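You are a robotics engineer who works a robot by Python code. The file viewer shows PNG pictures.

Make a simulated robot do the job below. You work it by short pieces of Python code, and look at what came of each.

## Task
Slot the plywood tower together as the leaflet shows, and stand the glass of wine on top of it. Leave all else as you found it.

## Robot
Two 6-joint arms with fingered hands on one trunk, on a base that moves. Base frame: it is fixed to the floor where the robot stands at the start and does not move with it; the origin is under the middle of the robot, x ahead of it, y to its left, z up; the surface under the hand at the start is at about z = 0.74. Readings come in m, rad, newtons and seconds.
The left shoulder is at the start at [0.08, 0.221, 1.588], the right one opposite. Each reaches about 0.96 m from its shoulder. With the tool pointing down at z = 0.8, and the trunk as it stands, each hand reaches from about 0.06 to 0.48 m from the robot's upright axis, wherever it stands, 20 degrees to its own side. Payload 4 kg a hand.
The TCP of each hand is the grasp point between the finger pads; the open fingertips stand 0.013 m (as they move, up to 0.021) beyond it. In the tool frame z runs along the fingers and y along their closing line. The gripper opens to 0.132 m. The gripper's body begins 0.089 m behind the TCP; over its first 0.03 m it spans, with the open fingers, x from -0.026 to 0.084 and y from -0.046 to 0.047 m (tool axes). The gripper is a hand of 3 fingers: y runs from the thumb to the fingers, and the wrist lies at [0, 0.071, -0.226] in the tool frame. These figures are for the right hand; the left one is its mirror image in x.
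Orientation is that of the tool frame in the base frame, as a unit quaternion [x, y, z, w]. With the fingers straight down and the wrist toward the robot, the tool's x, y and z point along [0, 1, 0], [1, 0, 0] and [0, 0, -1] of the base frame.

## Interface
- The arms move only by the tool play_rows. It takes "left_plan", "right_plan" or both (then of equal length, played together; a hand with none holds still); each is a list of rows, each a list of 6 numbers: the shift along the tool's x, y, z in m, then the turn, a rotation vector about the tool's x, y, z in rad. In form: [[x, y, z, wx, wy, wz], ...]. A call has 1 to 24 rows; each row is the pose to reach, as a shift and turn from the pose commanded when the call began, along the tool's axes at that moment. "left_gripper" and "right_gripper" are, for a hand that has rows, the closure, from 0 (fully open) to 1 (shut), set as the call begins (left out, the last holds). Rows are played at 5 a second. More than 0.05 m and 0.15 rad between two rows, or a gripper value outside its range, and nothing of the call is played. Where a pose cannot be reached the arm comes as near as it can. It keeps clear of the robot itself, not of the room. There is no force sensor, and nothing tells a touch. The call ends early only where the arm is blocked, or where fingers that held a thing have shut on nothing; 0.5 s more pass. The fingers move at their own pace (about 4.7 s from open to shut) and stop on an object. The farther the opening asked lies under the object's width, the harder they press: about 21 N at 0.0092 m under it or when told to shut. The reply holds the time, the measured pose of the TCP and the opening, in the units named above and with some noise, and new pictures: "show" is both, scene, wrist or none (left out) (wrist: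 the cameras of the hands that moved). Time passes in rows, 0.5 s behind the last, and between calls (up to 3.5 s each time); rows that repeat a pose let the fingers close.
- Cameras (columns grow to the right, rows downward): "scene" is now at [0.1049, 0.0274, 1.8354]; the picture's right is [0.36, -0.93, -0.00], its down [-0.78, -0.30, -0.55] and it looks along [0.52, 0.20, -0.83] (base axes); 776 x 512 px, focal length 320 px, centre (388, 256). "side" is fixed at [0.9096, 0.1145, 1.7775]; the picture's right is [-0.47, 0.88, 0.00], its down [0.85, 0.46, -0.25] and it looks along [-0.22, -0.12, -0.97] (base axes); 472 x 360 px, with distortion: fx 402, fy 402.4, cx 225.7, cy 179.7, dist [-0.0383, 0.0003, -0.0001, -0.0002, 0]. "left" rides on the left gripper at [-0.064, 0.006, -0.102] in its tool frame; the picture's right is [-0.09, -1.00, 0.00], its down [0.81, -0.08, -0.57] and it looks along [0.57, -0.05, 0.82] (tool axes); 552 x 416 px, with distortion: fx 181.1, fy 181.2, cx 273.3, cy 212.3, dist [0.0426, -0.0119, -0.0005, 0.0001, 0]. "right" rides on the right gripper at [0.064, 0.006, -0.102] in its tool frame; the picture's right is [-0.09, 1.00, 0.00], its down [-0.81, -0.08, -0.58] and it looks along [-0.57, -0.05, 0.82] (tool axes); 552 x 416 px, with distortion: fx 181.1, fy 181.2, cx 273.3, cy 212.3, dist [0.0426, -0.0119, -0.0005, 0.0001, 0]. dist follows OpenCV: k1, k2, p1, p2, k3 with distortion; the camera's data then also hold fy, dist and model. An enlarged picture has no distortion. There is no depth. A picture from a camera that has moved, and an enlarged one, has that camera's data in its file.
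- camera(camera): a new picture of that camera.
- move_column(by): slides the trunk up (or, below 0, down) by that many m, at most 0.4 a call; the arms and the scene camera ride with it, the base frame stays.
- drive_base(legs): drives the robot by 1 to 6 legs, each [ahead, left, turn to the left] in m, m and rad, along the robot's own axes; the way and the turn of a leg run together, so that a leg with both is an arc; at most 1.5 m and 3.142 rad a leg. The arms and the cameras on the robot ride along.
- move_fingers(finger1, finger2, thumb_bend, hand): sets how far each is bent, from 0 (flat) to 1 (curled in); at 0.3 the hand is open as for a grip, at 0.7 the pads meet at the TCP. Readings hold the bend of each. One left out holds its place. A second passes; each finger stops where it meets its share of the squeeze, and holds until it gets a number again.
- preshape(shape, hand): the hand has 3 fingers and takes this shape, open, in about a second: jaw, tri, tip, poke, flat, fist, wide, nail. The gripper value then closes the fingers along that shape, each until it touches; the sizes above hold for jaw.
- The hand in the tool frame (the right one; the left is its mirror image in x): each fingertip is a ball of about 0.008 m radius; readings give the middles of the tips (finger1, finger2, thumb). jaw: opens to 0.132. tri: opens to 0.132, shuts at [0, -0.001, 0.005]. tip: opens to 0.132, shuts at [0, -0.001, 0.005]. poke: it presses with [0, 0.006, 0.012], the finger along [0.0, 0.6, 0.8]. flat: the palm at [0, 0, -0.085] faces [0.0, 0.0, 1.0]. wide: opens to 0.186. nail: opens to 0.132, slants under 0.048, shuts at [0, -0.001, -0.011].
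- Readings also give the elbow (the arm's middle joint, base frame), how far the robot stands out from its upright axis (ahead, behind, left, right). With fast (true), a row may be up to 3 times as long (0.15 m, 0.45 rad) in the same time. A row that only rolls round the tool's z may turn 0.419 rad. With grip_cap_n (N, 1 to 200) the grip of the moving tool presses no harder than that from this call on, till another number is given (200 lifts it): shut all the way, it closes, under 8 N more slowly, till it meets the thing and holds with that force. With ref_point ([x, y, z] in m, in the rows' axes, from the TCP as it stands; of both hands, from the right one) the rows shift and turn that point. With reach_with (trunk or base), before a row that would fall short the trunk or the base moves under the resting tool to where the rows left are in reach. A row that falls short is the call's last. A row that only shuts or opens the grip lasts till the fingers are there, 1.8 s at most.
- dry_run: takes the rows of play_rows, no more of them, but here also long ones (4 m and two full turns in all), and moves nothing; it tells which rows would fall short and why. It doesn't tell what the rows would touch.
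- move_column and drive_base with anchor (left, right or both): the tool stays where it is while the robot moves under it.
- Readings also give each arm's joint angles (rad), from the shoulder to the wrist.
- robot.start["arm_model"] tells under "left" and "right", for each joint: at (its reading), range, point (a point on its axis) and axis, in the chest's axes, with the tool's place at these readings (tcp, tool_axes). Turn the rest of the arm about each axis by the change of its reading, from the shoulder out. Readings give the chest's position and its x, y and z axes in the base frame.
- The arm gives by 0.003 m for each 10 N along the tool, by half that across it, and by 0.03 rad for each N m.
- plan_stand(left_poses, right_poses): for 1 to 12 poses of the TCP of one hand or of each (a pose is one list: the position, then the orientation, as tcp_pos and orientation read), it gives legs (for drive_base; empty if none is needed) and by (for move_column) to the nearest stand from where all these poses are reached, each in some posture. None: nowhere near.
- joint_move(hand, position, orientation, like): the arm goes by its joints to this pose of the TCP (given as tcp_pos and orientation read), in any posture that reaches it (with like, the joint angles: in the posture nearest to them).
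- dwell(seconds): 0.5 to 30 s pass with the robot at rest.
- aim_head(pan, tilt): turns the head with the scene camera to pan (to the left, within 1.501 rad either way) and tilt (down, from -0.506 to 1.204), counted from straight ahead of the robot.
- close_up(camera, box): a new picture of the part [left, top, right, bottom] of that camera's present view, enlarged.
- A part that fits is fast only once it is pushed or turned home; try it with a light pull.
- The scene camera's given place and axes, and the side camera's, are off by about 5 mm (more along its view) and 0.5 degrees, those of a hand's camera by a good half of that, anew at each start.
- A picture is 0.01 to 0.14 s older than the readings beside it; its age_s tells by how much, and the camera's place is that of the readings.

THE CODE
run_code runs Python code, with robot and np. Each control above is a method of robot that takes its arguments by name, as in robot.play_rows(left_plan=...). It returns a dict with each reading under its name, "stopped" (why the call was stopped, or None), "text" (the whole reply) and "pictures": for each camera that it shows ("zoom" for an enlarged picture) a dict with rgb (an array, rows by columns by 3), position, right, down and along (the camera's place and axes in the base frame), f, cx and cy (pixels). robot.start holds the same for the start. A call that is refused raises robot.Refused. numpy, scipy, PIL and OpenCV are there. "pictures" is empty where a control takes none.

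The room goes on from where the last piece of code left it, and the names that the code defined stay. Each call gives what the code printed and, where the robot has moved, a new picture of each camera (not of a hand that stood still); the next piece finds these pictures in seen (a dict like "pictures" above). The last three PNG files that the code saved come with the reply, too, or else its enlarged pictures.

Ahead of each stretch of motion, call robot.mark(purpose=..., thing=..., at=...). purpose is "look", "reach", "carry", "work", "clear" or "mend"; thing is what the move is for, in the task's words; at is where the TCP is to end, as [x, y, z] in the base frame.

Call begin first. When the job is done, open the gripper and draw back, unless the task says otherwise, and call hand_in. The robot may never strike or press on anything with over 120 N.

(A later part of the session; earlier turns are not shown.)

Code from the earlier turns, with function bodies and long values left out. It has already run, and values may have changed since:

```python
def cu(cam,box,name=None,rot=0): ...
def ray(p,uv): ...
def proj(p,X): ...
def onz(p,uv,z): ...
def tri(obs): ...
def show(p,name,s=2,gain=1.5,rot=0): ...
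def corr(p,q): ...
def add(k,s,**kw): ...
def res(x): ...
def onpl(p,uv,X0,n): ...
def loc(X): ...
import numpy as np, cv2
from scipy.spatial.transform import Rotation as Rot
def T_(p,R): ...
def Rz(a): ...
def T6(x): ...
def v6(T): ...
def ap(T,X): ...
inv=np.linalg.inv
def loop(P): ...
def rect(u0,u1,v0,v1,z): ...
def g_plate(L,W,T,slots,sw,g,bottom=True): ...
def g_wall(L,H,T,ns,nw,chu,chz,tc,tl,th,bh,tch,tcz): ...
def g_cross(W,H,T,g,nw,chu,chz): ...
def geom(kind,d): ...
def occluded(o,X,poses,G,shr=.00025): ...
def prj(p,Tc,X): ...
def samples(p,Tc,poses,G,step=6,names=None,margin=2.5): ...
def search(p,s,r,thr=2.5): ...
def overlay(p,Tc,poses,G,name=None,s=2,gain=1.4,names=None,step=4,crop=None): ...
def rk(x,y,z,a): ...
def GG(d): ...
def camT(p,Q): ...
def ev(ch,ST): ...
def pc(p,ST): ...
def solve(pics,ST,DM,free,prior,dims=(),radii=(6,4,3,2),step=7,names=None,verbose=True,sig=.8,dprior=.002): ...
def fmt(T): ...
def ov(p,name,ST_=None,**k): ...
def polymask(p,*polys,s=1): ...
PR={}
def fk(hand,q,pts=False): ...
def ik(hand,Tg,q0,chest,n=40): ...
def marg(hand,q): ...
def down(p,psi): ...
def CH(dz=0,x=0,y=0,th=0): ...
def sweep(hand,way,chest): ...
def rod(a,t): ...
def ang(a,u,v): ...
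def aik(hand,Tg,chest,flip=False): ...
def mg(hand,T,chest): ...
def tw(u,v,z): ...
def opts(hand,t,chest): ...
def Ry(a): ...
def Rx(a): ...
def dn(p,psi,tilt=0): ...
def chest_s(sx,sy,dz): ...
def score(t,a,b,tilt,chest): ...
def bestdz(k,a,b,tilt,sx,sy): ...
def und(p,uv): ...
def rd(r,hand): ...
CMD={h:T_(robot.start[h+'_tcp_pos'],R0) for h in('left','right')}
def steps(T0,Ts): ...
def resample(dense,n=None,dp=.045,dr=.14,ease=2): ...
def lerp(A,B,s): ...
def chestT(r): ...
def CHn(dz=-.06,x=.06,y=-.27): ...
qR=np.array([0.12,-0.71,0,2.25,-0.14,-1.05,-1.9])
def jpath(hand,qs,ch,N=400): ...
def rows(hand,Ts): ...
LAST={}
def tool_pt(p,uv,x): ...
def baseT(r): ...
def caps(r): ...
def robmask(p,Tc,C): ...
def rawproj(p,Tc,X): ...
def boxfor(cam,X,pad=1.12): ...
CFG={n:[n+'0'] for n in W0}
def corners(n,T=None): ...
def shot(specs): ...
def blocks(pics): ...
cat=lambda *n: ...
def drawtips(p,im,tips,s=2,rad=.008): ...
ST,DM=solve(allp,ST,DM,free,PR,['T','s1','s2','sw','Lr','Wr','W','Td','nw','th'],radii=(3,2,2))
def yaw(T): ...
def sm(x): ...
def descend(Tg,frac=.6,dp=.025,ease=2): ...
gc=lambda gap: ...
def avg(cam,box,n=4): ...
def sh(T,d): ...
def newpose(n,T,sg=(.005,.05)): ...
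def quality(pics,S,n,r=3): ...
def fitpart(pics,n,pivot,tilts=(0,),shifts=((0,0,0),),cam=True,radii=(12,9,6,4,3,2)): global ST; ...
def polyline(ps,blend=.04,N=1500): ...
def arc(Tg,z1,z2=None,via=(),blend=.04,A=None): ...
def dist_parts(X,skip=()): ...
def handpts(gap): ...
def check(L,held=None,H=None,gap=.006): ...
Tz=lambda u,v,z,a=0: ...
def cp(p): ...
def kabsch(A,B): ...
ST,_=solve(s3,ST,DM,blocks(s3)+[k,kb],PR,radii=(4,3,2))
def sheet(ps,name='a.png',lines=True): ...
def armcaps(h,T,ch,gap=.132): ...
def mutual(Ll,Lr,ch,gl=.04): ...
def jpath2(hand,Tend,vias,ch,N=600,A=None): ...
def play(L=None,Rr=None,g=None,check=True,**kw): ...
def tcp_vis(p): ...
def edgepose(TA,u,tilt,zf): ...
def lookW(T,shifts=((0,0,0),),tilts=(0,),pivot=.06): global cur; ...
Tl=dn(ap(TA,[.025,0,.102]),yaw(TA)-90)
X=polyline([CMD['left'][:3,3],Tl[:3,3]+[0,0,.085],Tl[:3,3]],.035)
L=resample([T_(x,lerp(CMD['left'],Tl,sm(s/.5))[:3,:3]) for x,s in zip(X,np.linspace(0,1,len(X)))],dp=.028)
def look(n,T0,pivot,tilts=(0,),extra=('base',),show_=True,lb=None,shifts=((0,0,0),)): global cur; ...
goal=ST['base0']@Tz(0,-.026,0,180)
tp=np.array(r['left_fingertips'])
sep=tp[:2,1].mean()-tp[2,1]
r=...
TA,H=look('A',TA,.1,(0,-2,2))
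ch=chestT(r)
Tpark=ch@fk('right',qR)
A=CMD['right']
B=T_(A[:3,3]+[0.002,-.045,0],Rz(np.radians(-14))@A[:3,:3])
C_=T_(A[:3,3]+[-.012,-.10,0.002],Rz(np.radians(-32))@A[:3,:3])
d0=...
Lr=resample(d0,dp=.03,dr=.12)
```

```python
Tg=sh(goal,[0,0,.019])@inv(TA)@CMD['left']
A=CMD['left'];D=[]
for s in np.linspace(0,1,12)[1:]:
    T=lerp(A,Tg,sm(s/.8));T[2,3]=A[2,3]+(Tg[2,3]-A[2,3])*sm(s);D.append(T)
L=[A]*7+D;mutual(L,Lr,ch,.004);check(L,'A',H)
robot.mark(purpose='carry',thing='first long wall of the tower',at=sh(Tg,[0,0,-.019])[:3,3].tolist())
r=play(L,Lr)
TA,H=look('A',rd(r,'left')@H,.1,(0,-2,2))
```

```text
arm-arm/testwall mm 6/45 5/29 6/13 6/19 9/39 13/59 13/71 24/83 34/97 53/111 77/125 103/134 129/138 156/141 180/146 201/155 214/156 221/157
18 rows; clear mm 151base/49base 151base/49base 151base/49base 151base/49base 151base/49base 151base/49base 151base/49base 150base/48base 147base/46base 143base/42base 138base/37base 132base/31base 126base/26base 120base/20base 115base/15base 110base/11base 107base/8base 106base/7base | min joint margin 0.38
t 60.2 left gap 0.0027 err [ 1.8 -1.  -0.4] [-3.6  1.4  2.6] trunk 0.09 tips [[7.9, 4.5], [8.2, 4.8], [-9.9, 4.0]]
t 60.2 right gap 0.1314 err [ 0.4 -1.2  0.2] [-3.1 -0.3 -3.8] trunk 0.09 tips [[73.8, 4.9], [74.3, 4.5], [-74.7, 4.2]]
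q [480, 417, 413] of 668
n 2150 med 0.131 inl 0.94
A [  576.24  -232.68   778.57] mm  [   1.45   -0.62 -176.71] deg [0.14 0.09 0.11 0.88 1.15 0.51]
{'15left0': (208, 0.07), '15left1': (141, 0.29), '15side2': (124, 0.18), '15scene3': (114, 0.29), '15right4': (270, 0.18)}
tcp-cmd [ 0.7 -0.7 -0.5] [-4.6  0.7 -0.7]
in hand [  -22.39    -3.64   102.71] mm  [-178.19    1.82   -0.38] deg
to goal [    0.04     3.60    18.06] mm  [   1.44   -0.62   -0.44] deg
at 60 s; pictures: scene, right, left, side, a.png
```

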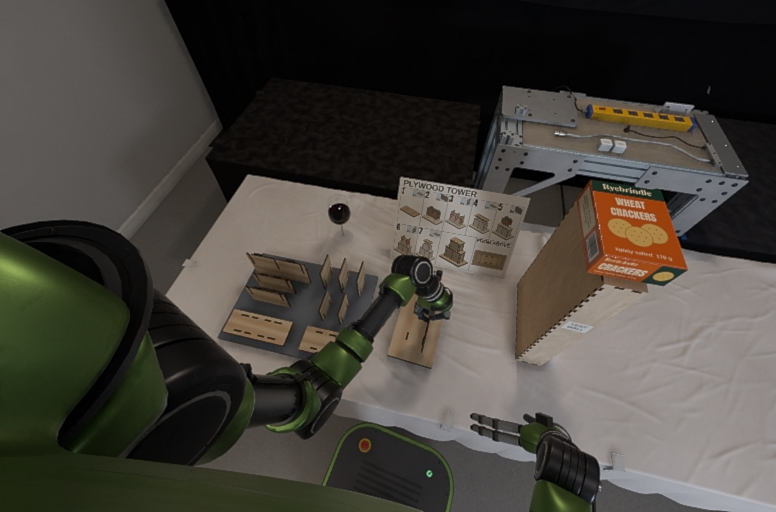

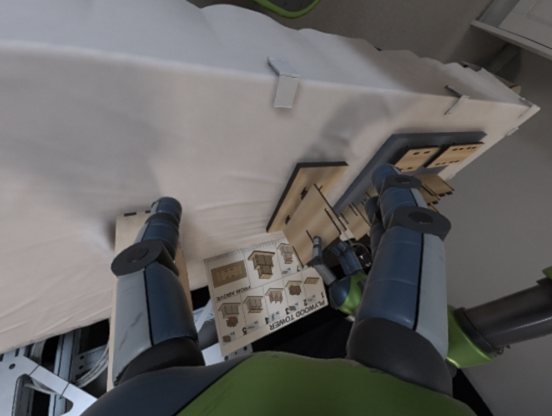

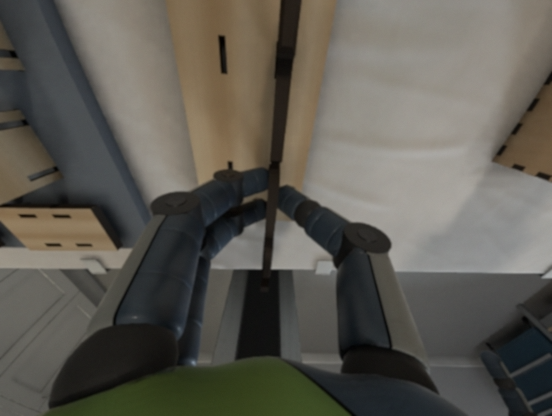

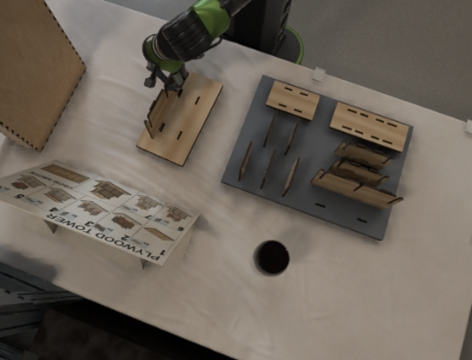

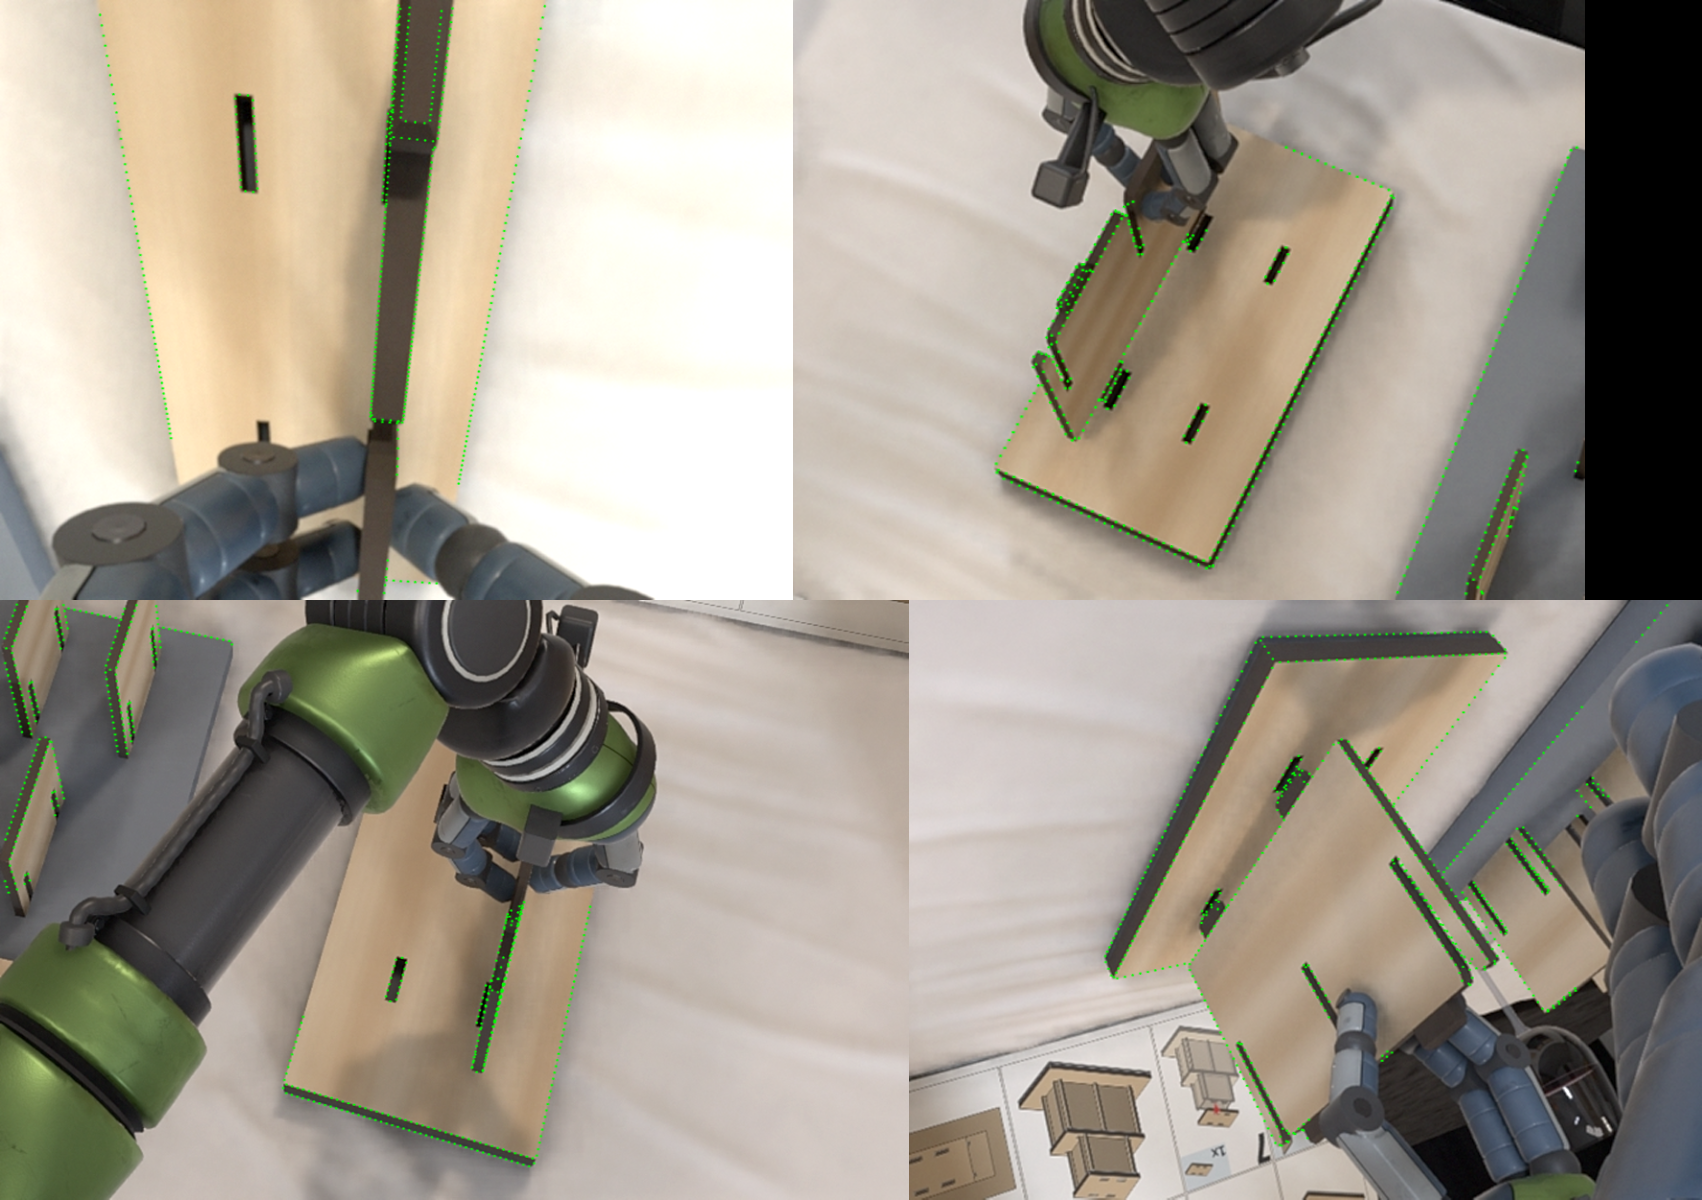

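```python
def corr_to(T,Tdes): return Tdes@inv(T)@CMD['left']
def tabs(T,c=.056,z=-.0112): print('tab tips',(ap(inv(goal)@T,[[-c,0,z],[c,0,z]])*1000-[[-c*1000,0,0],[c*1000,0,0]]).round(2).tolist())
tabs(TA)
Tg=corr_to(TA,goal@Tz(0,-.0005,.0132))
r=play([lerp(CMD['left'],Tg,.6),Tg])
TA,H=look('A',goal@Tz(0,0,.013),.1,(0,-1,1));tabs(TA)
```

```text
tab tips [[0.17, 4.32, 6.25], [0.16, 3.45, 7.47]]
t 61.2 left gap 0.0027 err [ 0.5 -2.4 -1. ] [-5.1 -0.8  1.2] trunk 0.09 tips [[7.9, 4.5], [8.2, 4.8], [-9.9, 4.0]]
q [482, 482, 482] of 659
n 2141 med 0.123 inl 0.93
A [  575.47  -229.36   773.67] mm  [   0.21   -0.07 -176.20] deg [0.13 0.08 0.1  0.84 1.1  0.51]
{'16left0': (210, 0.09), '16left1': (145, 0.3), '16side2': (124, 0.19), '16scene3': (98, 0.13), '16right4': (272, 0.16)}
tcp-cmd [ 0.3 -1.1 -0.6] [-5.5  0.6  0.7]
in hand [  -22.27    -3.94   102.70] mm  [-178.04    1.88   -0.37] deg
to goal [    0.59     0.25    13.16] mm  [   0.21   -0.06    0.07] deg
tab tips [[0.6, 0.22, 1.89], [0.6, 0.35, 2.02]]
at 61 s; pictures: scene, left, side, a.png
```

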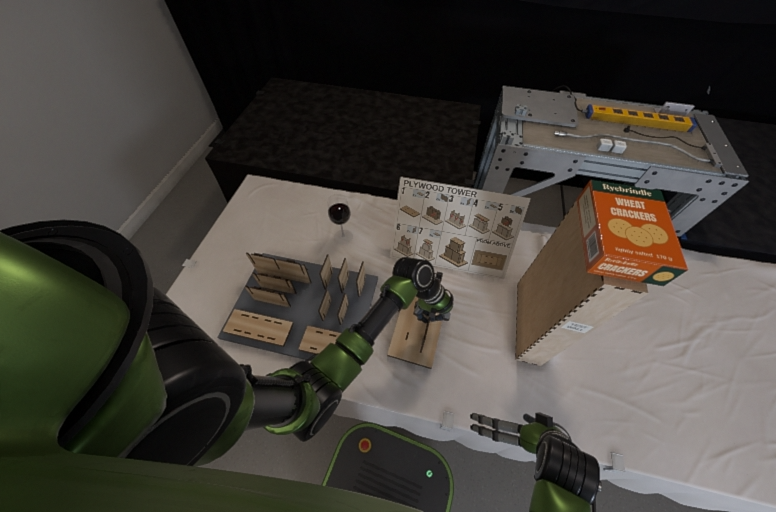

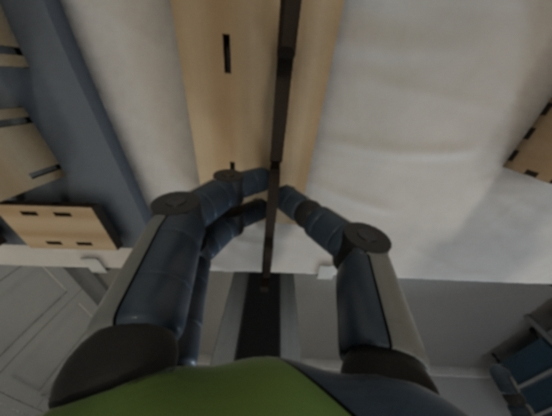

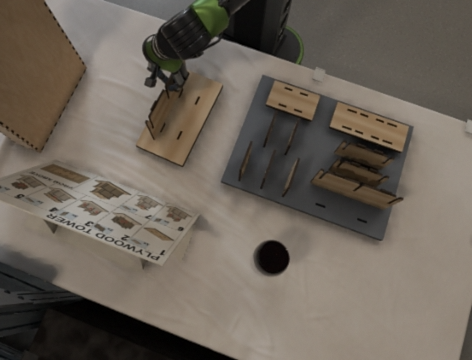

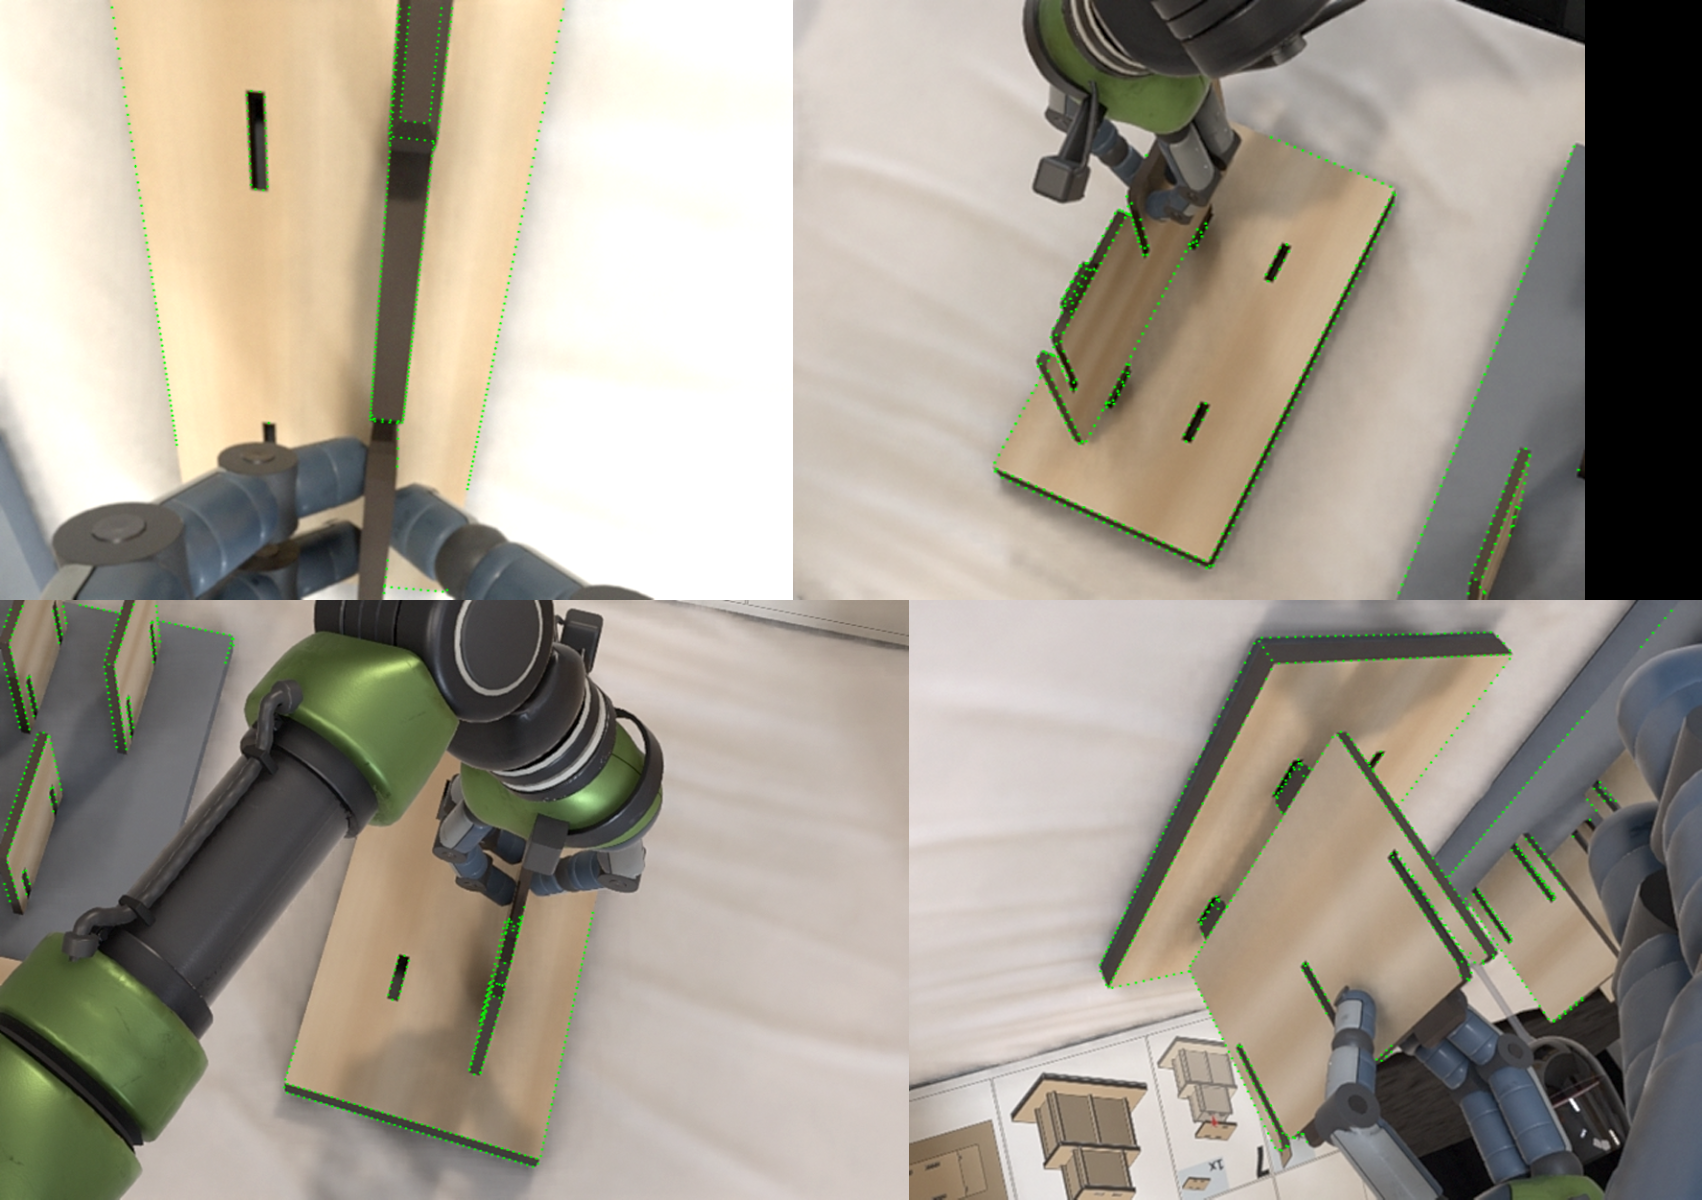

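```python
def gsh(T,d): return sh(T,goal[:3,:3]@np.array(d,float))
A=gsh(CMD['left'],[-.0004,-.0004,0])
robot.mark(purpose='work',thing='first long wall, into the base slots',at=sh(A,[0,0,-.013])[:3,3].tolist())
r=play([sh(A,[0,0,-z/1000]) for z in(1.5,3.5,6,9,12,14.5,16.5)])
TA,H=look('A',goal@Tz(0,0,.002),.1,(0,),shifts=[(0,0,0),(0,0,.004),(0,0,.008)]);tabs(TA)
```

```text
t 63.0 left gap 0.0028 err [-0.1  0.   3.7] [-7.2 -0.9  3.2] trunk 0.09 tips [[7.9, 4.5], [8.2, 4.8], [-10.4, 3.5]]
q [445, 445, 428] of 631
n 2068 med 0.136 inl 0.93
A [  576.16  -228.93   760.59] mm  [   0.61   -0.01 -176.24] deg [0.14 0.1  0.11 0.97 1.19 0.51]
{'17left0': (198, 0.11), '17left1': (136, 0.24), '17side2': (117, 0.14), '17scene3': (109, 0.33), '17right4': (253, 0.16)}
tcp-cmd [ 0.5 -0.5  2.3] [-5.5 -0.8  1. ]
in hand [  -22.18    -4.59   102.19] mm  [-177.65    1.91   -0.31] deg
to goal [   -0.13    -0.15     0.08] mm  [   0.60   -0.01    0.03] deg
tab tips [[-0.13, -0.05, -11.13], [-0.13, -0.0, -11.11]]
at 63 s; pictures: scene, left, side, a.png
```

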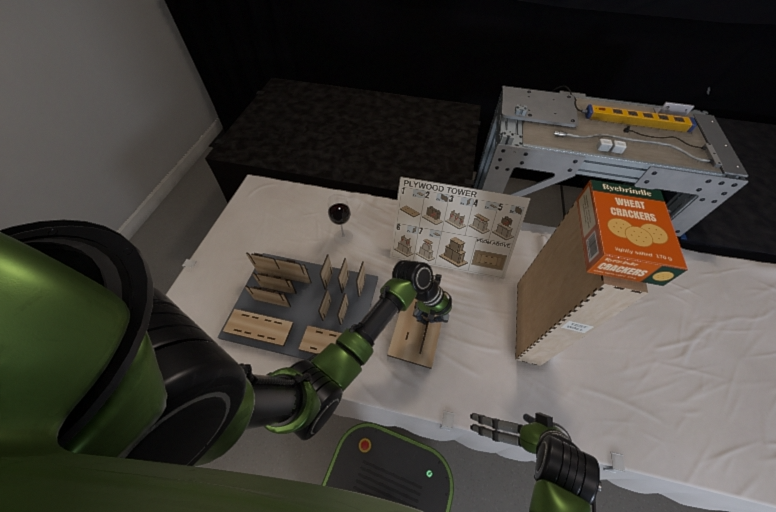

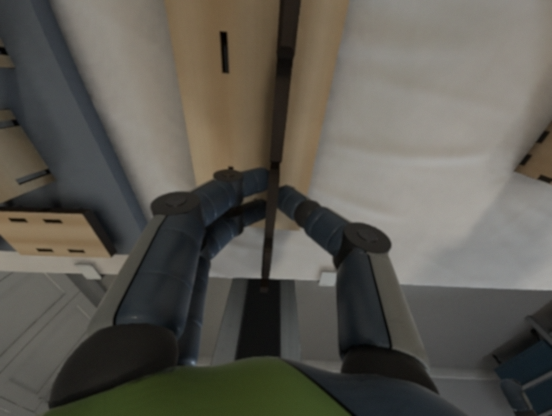

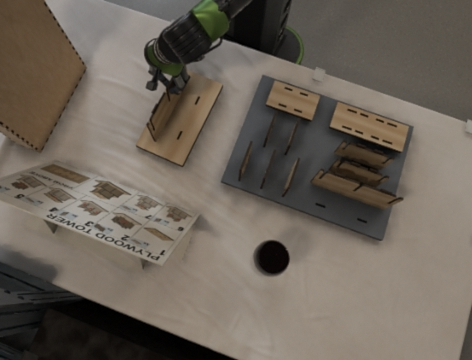

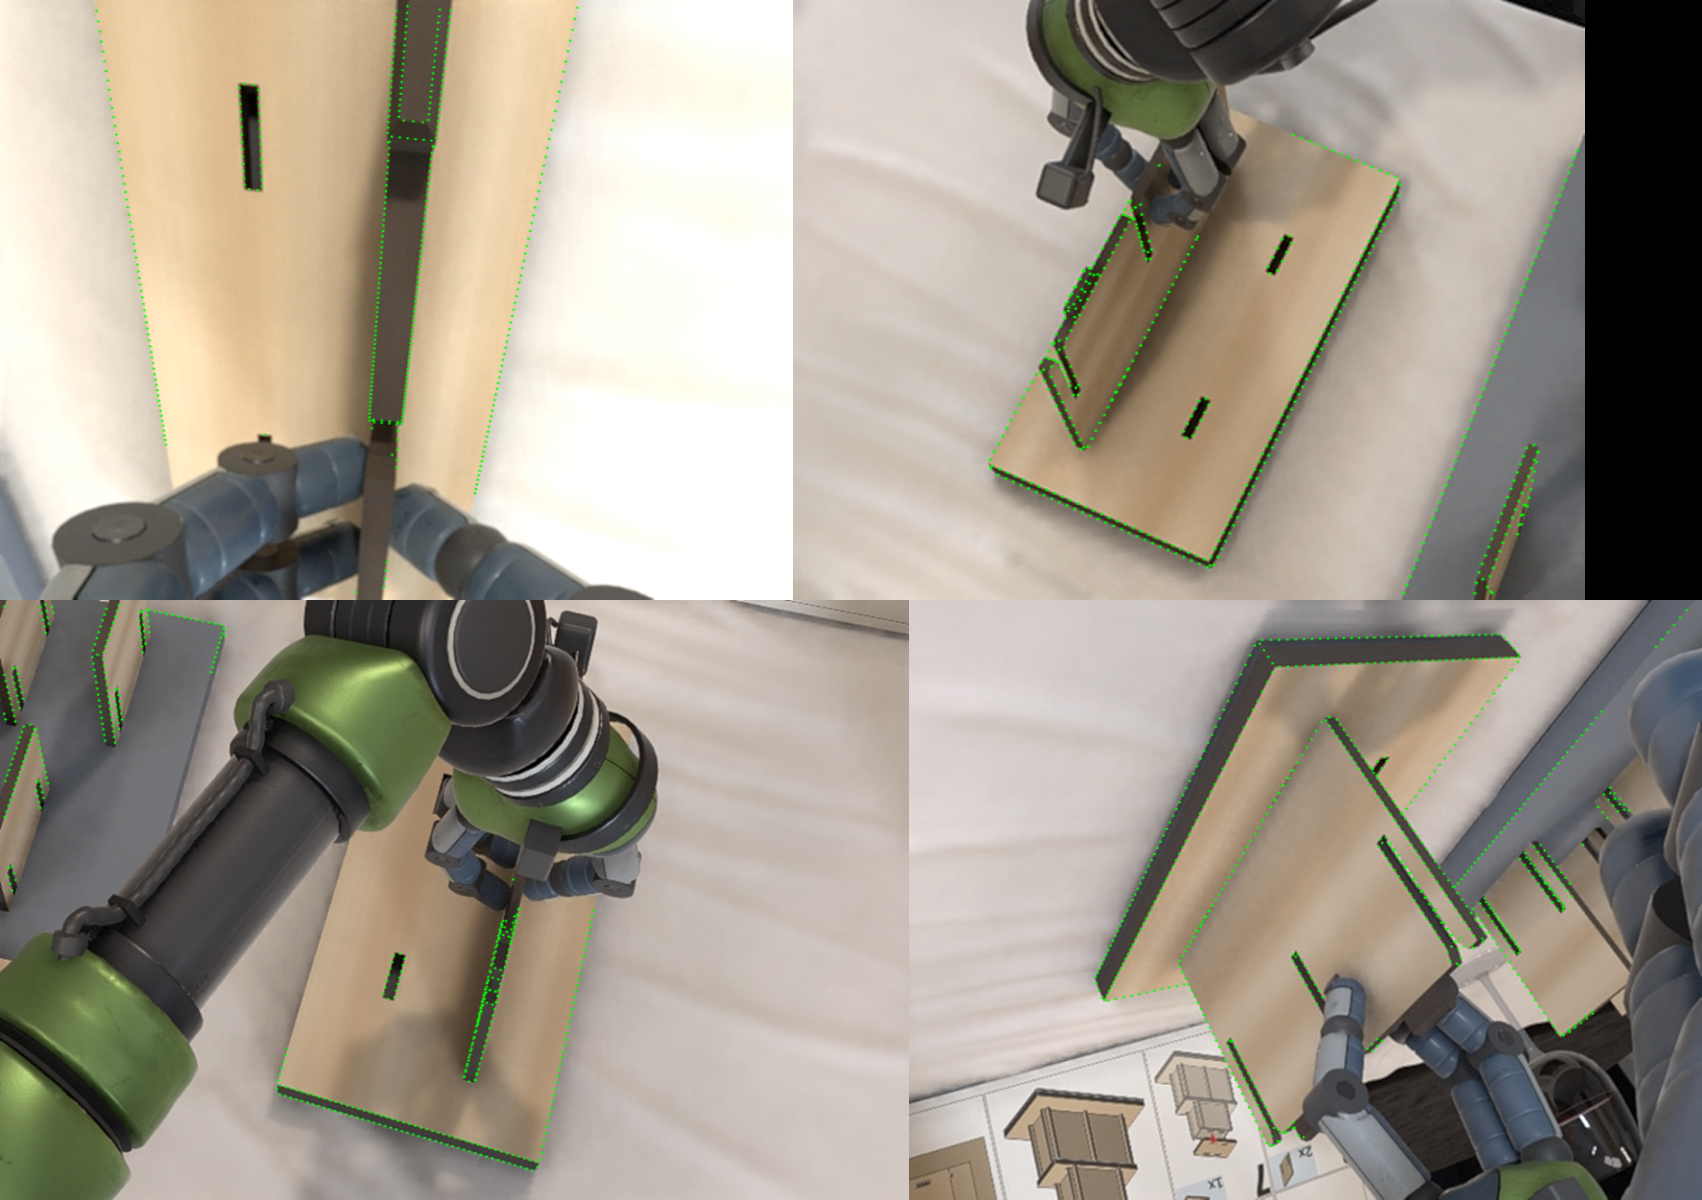

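```python
Tpress=gsh(CMD['left'],[0,.0008,0])
r=play([sh(Tpress,[0,0,z/1000]) for z in(2.5,4.3)])
TA,H=look('A',goal@Tz(0,0,.0005),.1,(0,),show_=False);tabs(TA)
```

```text
t 63.8 left gap 0.0031 err [ 0.9 -0.6  0. ] [-3.1 -0.8  1.3] trunk 0.09 tips [[7.9, 4.5], [8.2, 4.8], [-10.3, 3.7]]
q [404] of 628
n 2051 med 0.137 inl 0.95
A [  575.86  -229.08   761.08] mm  [   0.32   -0.17 -176.16] deg [0.14 0.09 0.11 0.89 1.19 0.51]
{'18left0': (195, 0.09), '18left1': (131, 0.21), '18side2': (118, 0.33), '18scene3': (104, 0.18), '18right4': (250, 0.16)}
tcp-cmd [ 0.4 -0.4 -1.1] [-5.1  1.   0.5]
in hand [  -22.12    -4.09   102.56] mm  [-177.90    1.97   -0.42] deg
to goal [    0.18    -0.01     0.57] mm  [   0.32   -0.17    0.11] deg
tab tips [[0.21, -0.05, -10.79], [0.21, 0.16, -10.46]]
at 64 s; pictures: scene, side, 261_zoom.png, 263_zoom.png, 265_zoom.png
```

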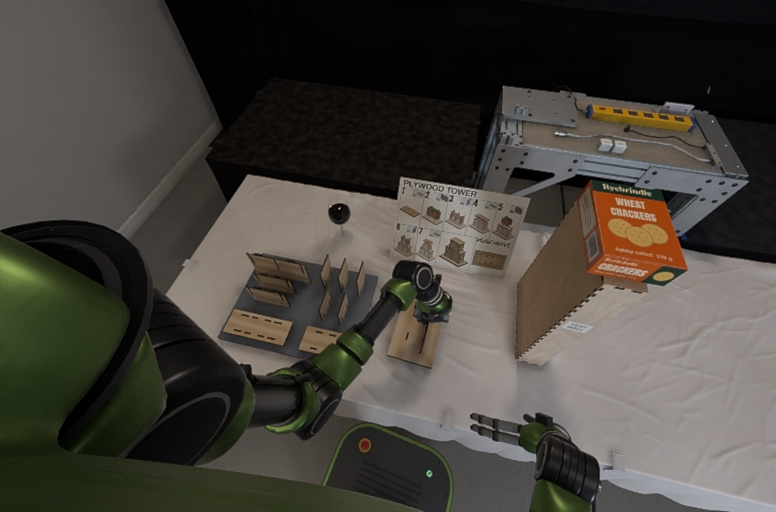

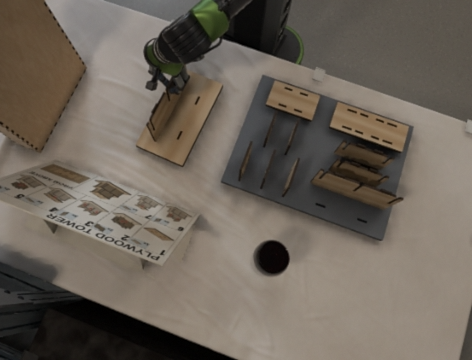

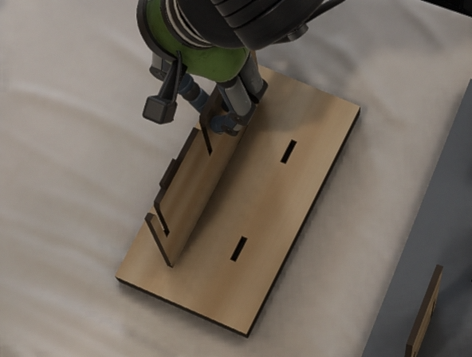

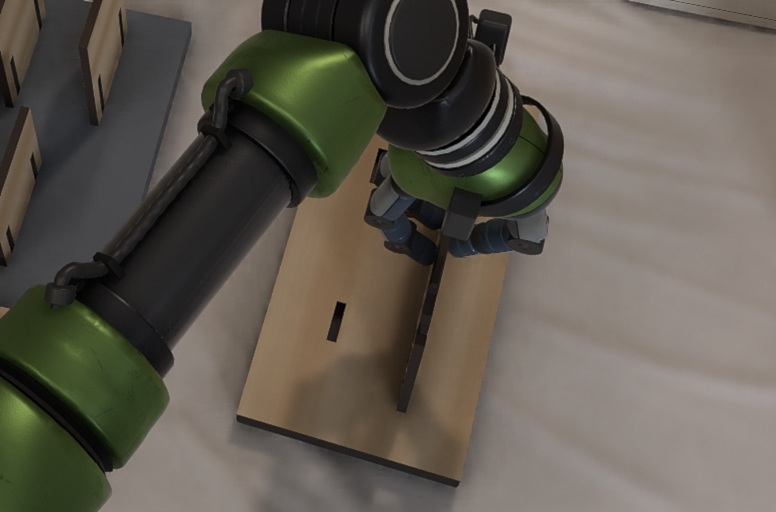

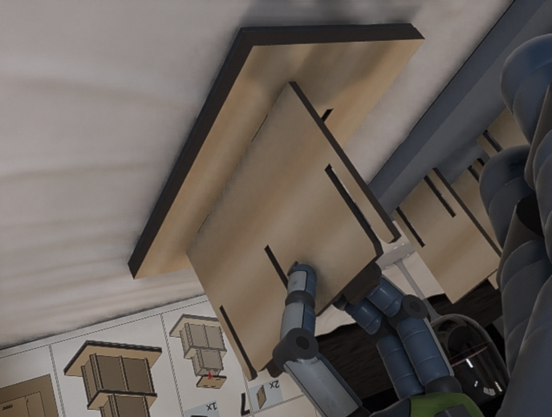

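```python
r=play([sh(Tpress,[0,0,z/1000]) for z in(2,-.5,-2.5)])
TA,H=look('A',goal@Tz(0,0,.0),.1,(0,),show_=False);tabs(TA)
p=cu('right',boxfor('right',ap(goal,[[.1,0,0],[.0,0,0],[.1,0,.02]])));show(p,'a.png',gain=1.3,rot=2)
```

```text
t 64.6 left gap 0.0034 err [ 1.7 -2.3  4.2] [-7.1 -2.9  1.2] trunk 0.09 tips [[7.9, 4.5], [8.2, 4.8], [-10.2, 2.9]]
q [449] of 631
n 2104 med 0.131 inl 0.94
A [  576.28  -229.00   760.46] mm  [   0.04   -0.04 -176.13] deg [0.14 0.09 0.11 0.86 1.18 0.49]
{'19left0': (213, 0.13), '19left1': (151, 0.25), '19side2': (121, 0.21), '19scene3': (99, 0.16), '19right4': (248, 0.16)}
tcp-cmd [ 0.8 -0.8  4.1] [-6.9 -2.1  0.8]
in hand [  -21.95    -3.31   101.67] mm  [-178.30    2.00   -0.43] deg
to goal [   -0.24    -0.06    -0.06] mm  [   0.04   -0.03    0.14] deg
tab tips [[-0.24, -0.19, -11.29], [-0.24, 0.08, -11.22]]
at 65 s; pictures: scene, side, a.png
```

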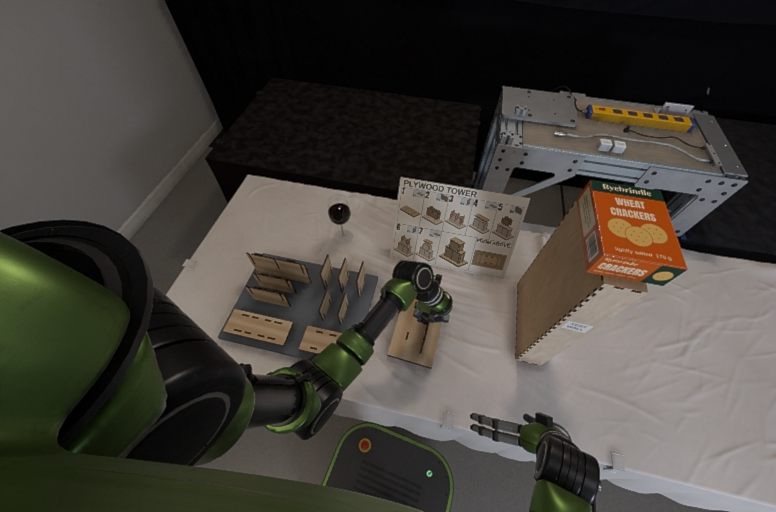

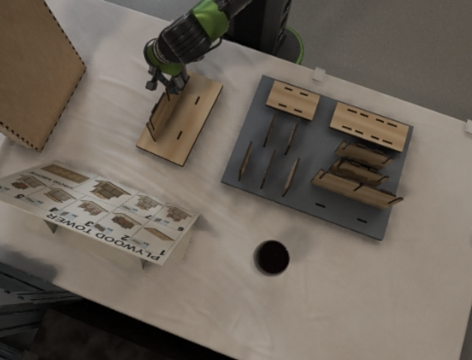

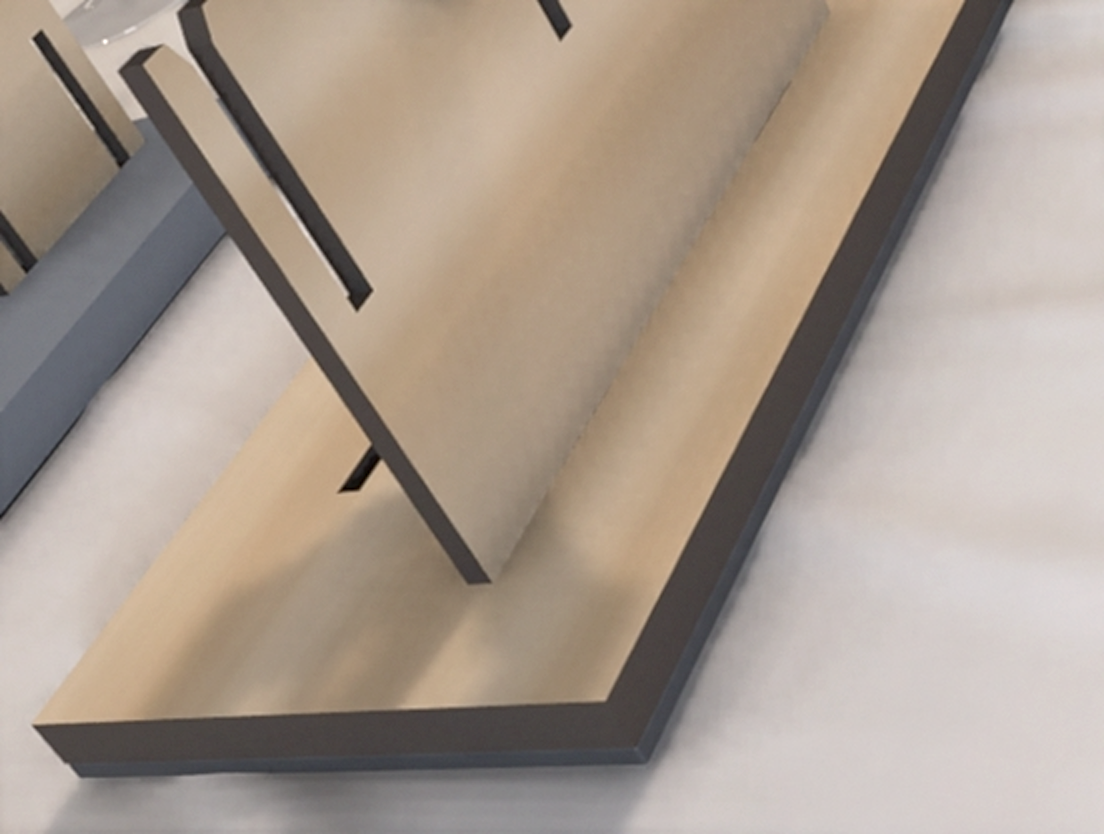

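```python
GP=T_([0,-.0006,.0043],Rx(np.radians(2.2)))   # pinch frame in the tool
def pinch(T,u,z,psi): return dn(ap(T,[u,0,z]),psi)@inv(GP)
TgB=pinch(ST['B0'],.006,.102,yaw(ST['B0'])+90)
robot.mark(purpose='clear',thing='first long wall of the tower',at=sh(CMD['left'],[0,0,.06])[:3,3].tolist())
A=CMD['left']
r=play([sh(A,[0,0,z]) for z in(.003,.0045,.0045)],g=gc(.018))
robot.mark(purpose='reach',thing='second long wall of the tower',at=TgB[:3,3].tolist())
L=resample(arc(sh(TgB,[0,0,.042]),.945));check(L,gap=.018)
r=play(L)
def locate(n,show_=False):
    global cur,ST
    cur=shot([('left',[10,0,320,234]),('left',[170,0,430,196]),('left',[230,0,540,234]),('left',[170,180,360,323])])
    ST,_=solve(cur,ST,DM,blocks(cur),PR,radii=(8,6,4,3,2));Tt=tcp_vis(cur[0]);e=Tt[:3,3]-CMD['left'][:3,3]
    print('tcp-cmd',(e*1000).round(1),(Rot.from_matrix(Tt[:3,:3]@CMD['left'][:3,:3].T).as_rotvec()*1000).round(1),{k[0]:v for k,v in solve.stat.items() if k[1]==n})
    ov(cur[1],'b.png',s=1,gain=2);return e
def tower(names,name='a.png'):
    global ST
    ks=[newpose(n,ev(CFG[n],ST),[.001,.001,.002,.03,.01,.01]) for n in names];X=cat('base',*names)
    ps=shot([('side',cat(*names)),('side',X),('scene',X),('right',X)])
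    ST,_=solve(ps,ST,DM,blocks(ps)+ks,PR,radii=(8,6,4,3,2,2),step=5)
    for n,k in zip(names,ks): print(n,'on base',fmt(inv(ev(CFG['base'],ST))@ST[k]),[v for a,v in solve.stat.items() if a[1]==n])
    sheet(ps,name);return ps
tower(['A']);e=locate('B')
```

```text
t 66.4 left gap 0.0184 err [0.4 0.2 1.7] [-5.1 -0.8  1.2] trunk 0.09 tips [[17.4, 5.3], [16.7, 5.1], [-18.1, 4.2]]
16 rows; clear mm 4A 4A 19A 44A 73A 97X3 75X3 66X3 64X3 62X2 61X1 49B 37B 37B 30B 17B | min joint margin 0.49
t 71.0 left gap 0.0184 err [ 0.1 -1.4  0.6] [ 1.  -0.1 -4.3] trunk 0.09 tips [[17.4, 5.3], [16.7, 5.1], [-18.1, 4.2]]
n 2637 med 0.137 inl 0.94
A on base [    0.19   -26.08     0.03] mm  [   0.02    0.02 -179.93] deg [(265, 0.16), (196, 0.17), (307, 0.18), (334, 0.16)]
n 1720 med 0.174 inl 0.89
tcp-cmd [ 0.  -0.7 -0.6] [-2.8 -1.5 -3.2] {'21left0': (151, 0.2), '21left1': (159, 0.18), '21left2': (155, 0.17), '21left3': (108, 0.17)}
at 71 s; pictures: scene, left, side, a.png, b.png
```

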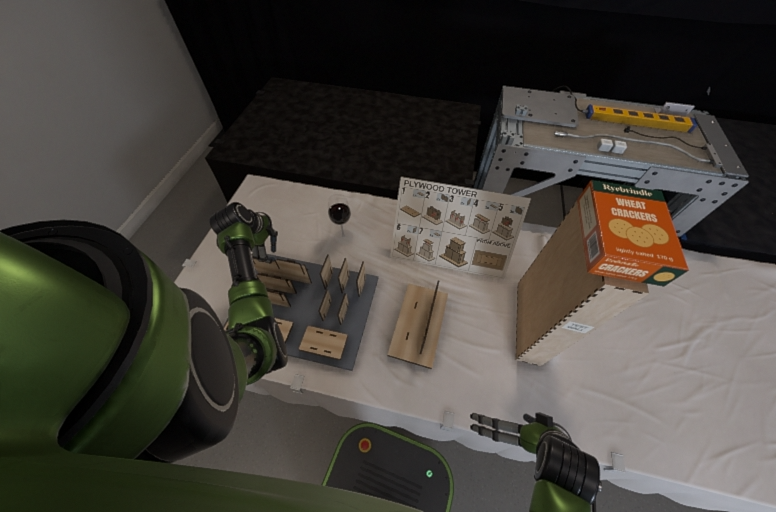

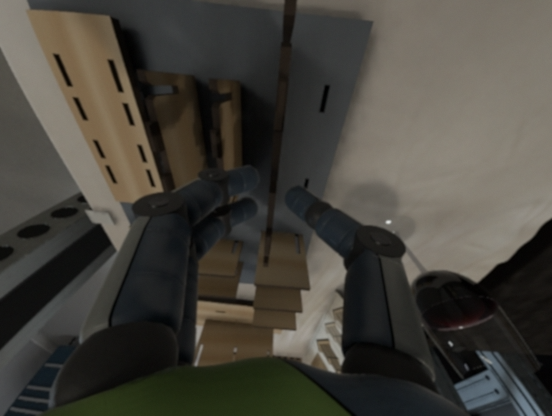

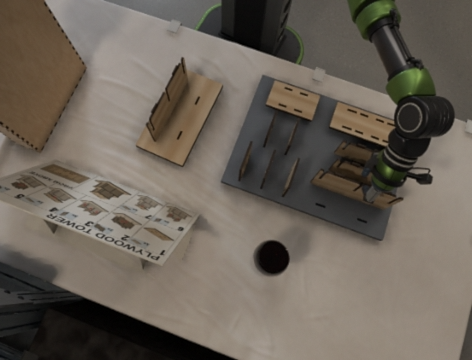

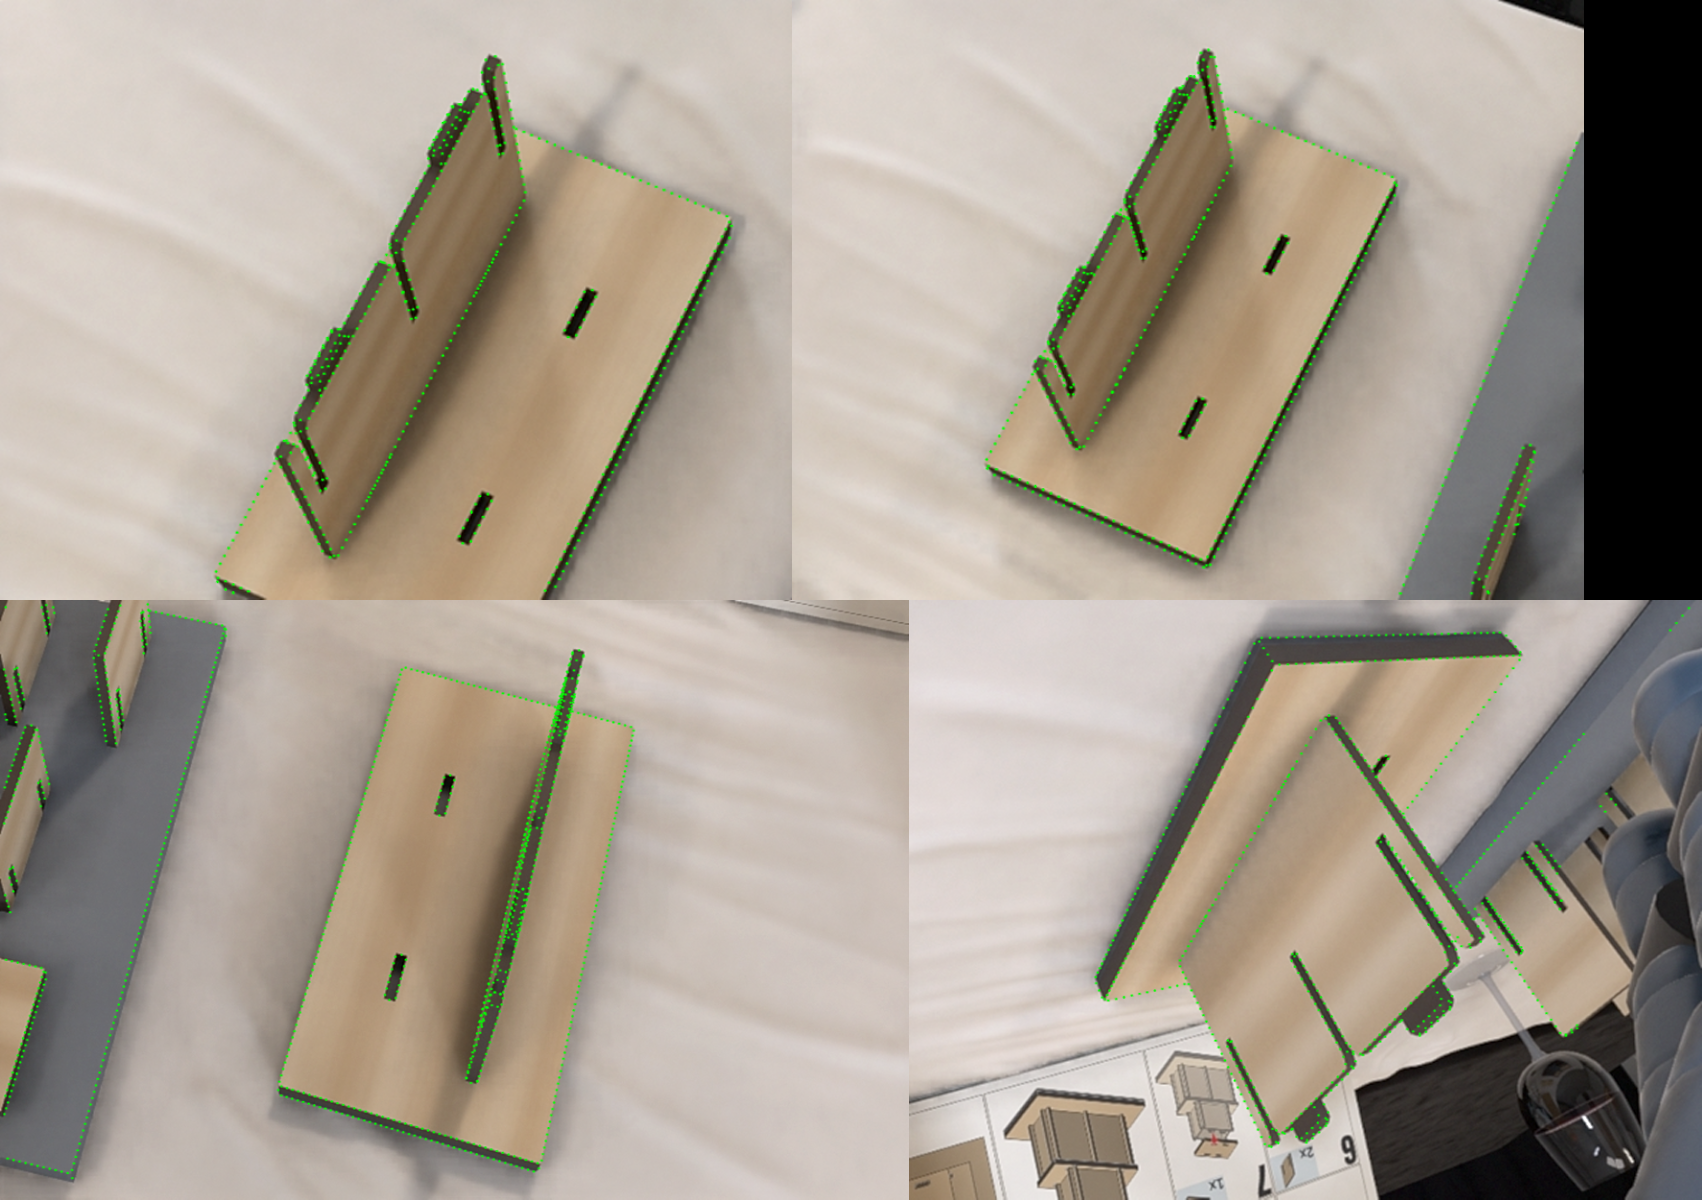

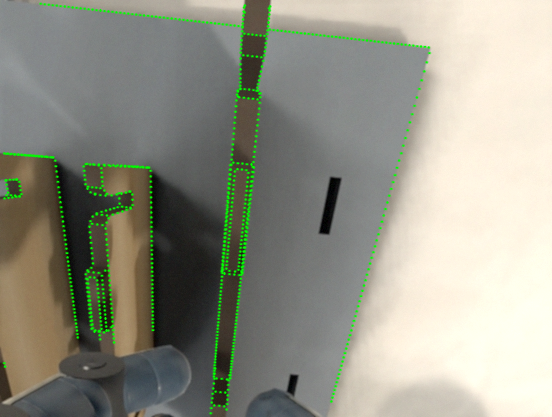

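```python
def pick(n,Tg,e,lift,cap=10,g=1):
    Tg=sh(Tg,-e);r=play(descend(Tg,dp=.02));r=play([Tg]*3,g=g,grip_cap_n=cap);return Tg
def lookpick(n,H,pivot,tilts=(0,-2,2)):
    global cur
    k=newpose(n,rd(LAST['r'],'left')@H);X=cat(n)
    cur=shot([('left',[130,0,430,226]),('left',[170,160,380,318]),('left',[10,0,320,234]),('side',X),('scene',X)])
    T=fitpart(cur,n,pivot,tilts);Tt=tcp_vis(cur[0]);print('tcp-cmd',((Tt[:3,3]-CMD['left'][:3,3])*1000).round(1),(Rot.from_matrix(Tt[:3,:3]@CMD['left'][:3,:3].T).as_rotvec()*1000).round(1));print('in hand',fmt(inv(Tt)@T),'\nplanned',fmt(H))
    ov(cur[3],'a.png',s=1.5,gain=1.7);return T,inv(Tt)@T
Tg=pick('B',TgB,e,0)
goal=ST['base0']@Tz(0,.026,0);H=inv(TgB)@ST['B0']
robot.mark(purpose='carry',thing='second long wall of the tower',at=(goal@inv(H))[:3,3].tolist())
r=play([sh(Tg,[0,0,z]) for z in(.004,.011,.022,.04,.055)])
TB,H=lookpick('B',H,.102)
```

```text
t 72.5 left gap 0.0184 err [ 1.1 -1.3  0.5] [ 1.  -0.1 -4.3] trunk 0.09 tips [[17.4, 5.3], [16.7, 5.1], [-18.1, 4.2]]
t 74.0 left gap 0.0037 err [ 0.9 -1.1  0.2] [-1.8 -0.2 -4.2] trunk 0.09 tips [[8.0, 5.0], [8.4, 5.2], [-9.9, 3.3]]
t 75.5 left gap 0.0034 err [ 1.7 -0.5  1.2] [-1.6 -3.1 -1.4] trunk 0.09 tips [[8.0, 5.0], [8.4, 5.2], [-9.9, 3.3]]
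q [587, 587, 267] of 939
n 3456 med 0.188 inl 0.88
B [  571.77   292.68   817.05] mm  [  -2.37   -0.59   97.15] deg [0.1  0.05 0.09 0.45 0.98 0.27]
{'22left0': (267, 0.34), '22left1': (217, 0.24), '22left2': (259, 0.31), '22side3': (259, 0.36), '22scene4': (232, 0.57)}
tcp-cmd [ 0.3 -0.9 -0.7] [-3.2 -1.6 -2.9]
in hand [    4.16    -8.86   105.59] mm  [ 175.50    0.78 -179.88] deg 
planned [    6.00    -4.54   106.22] mm  [ 177.79    0.00  180.00] deg
at 76 s; pictures: scene, left, side, a.png
```

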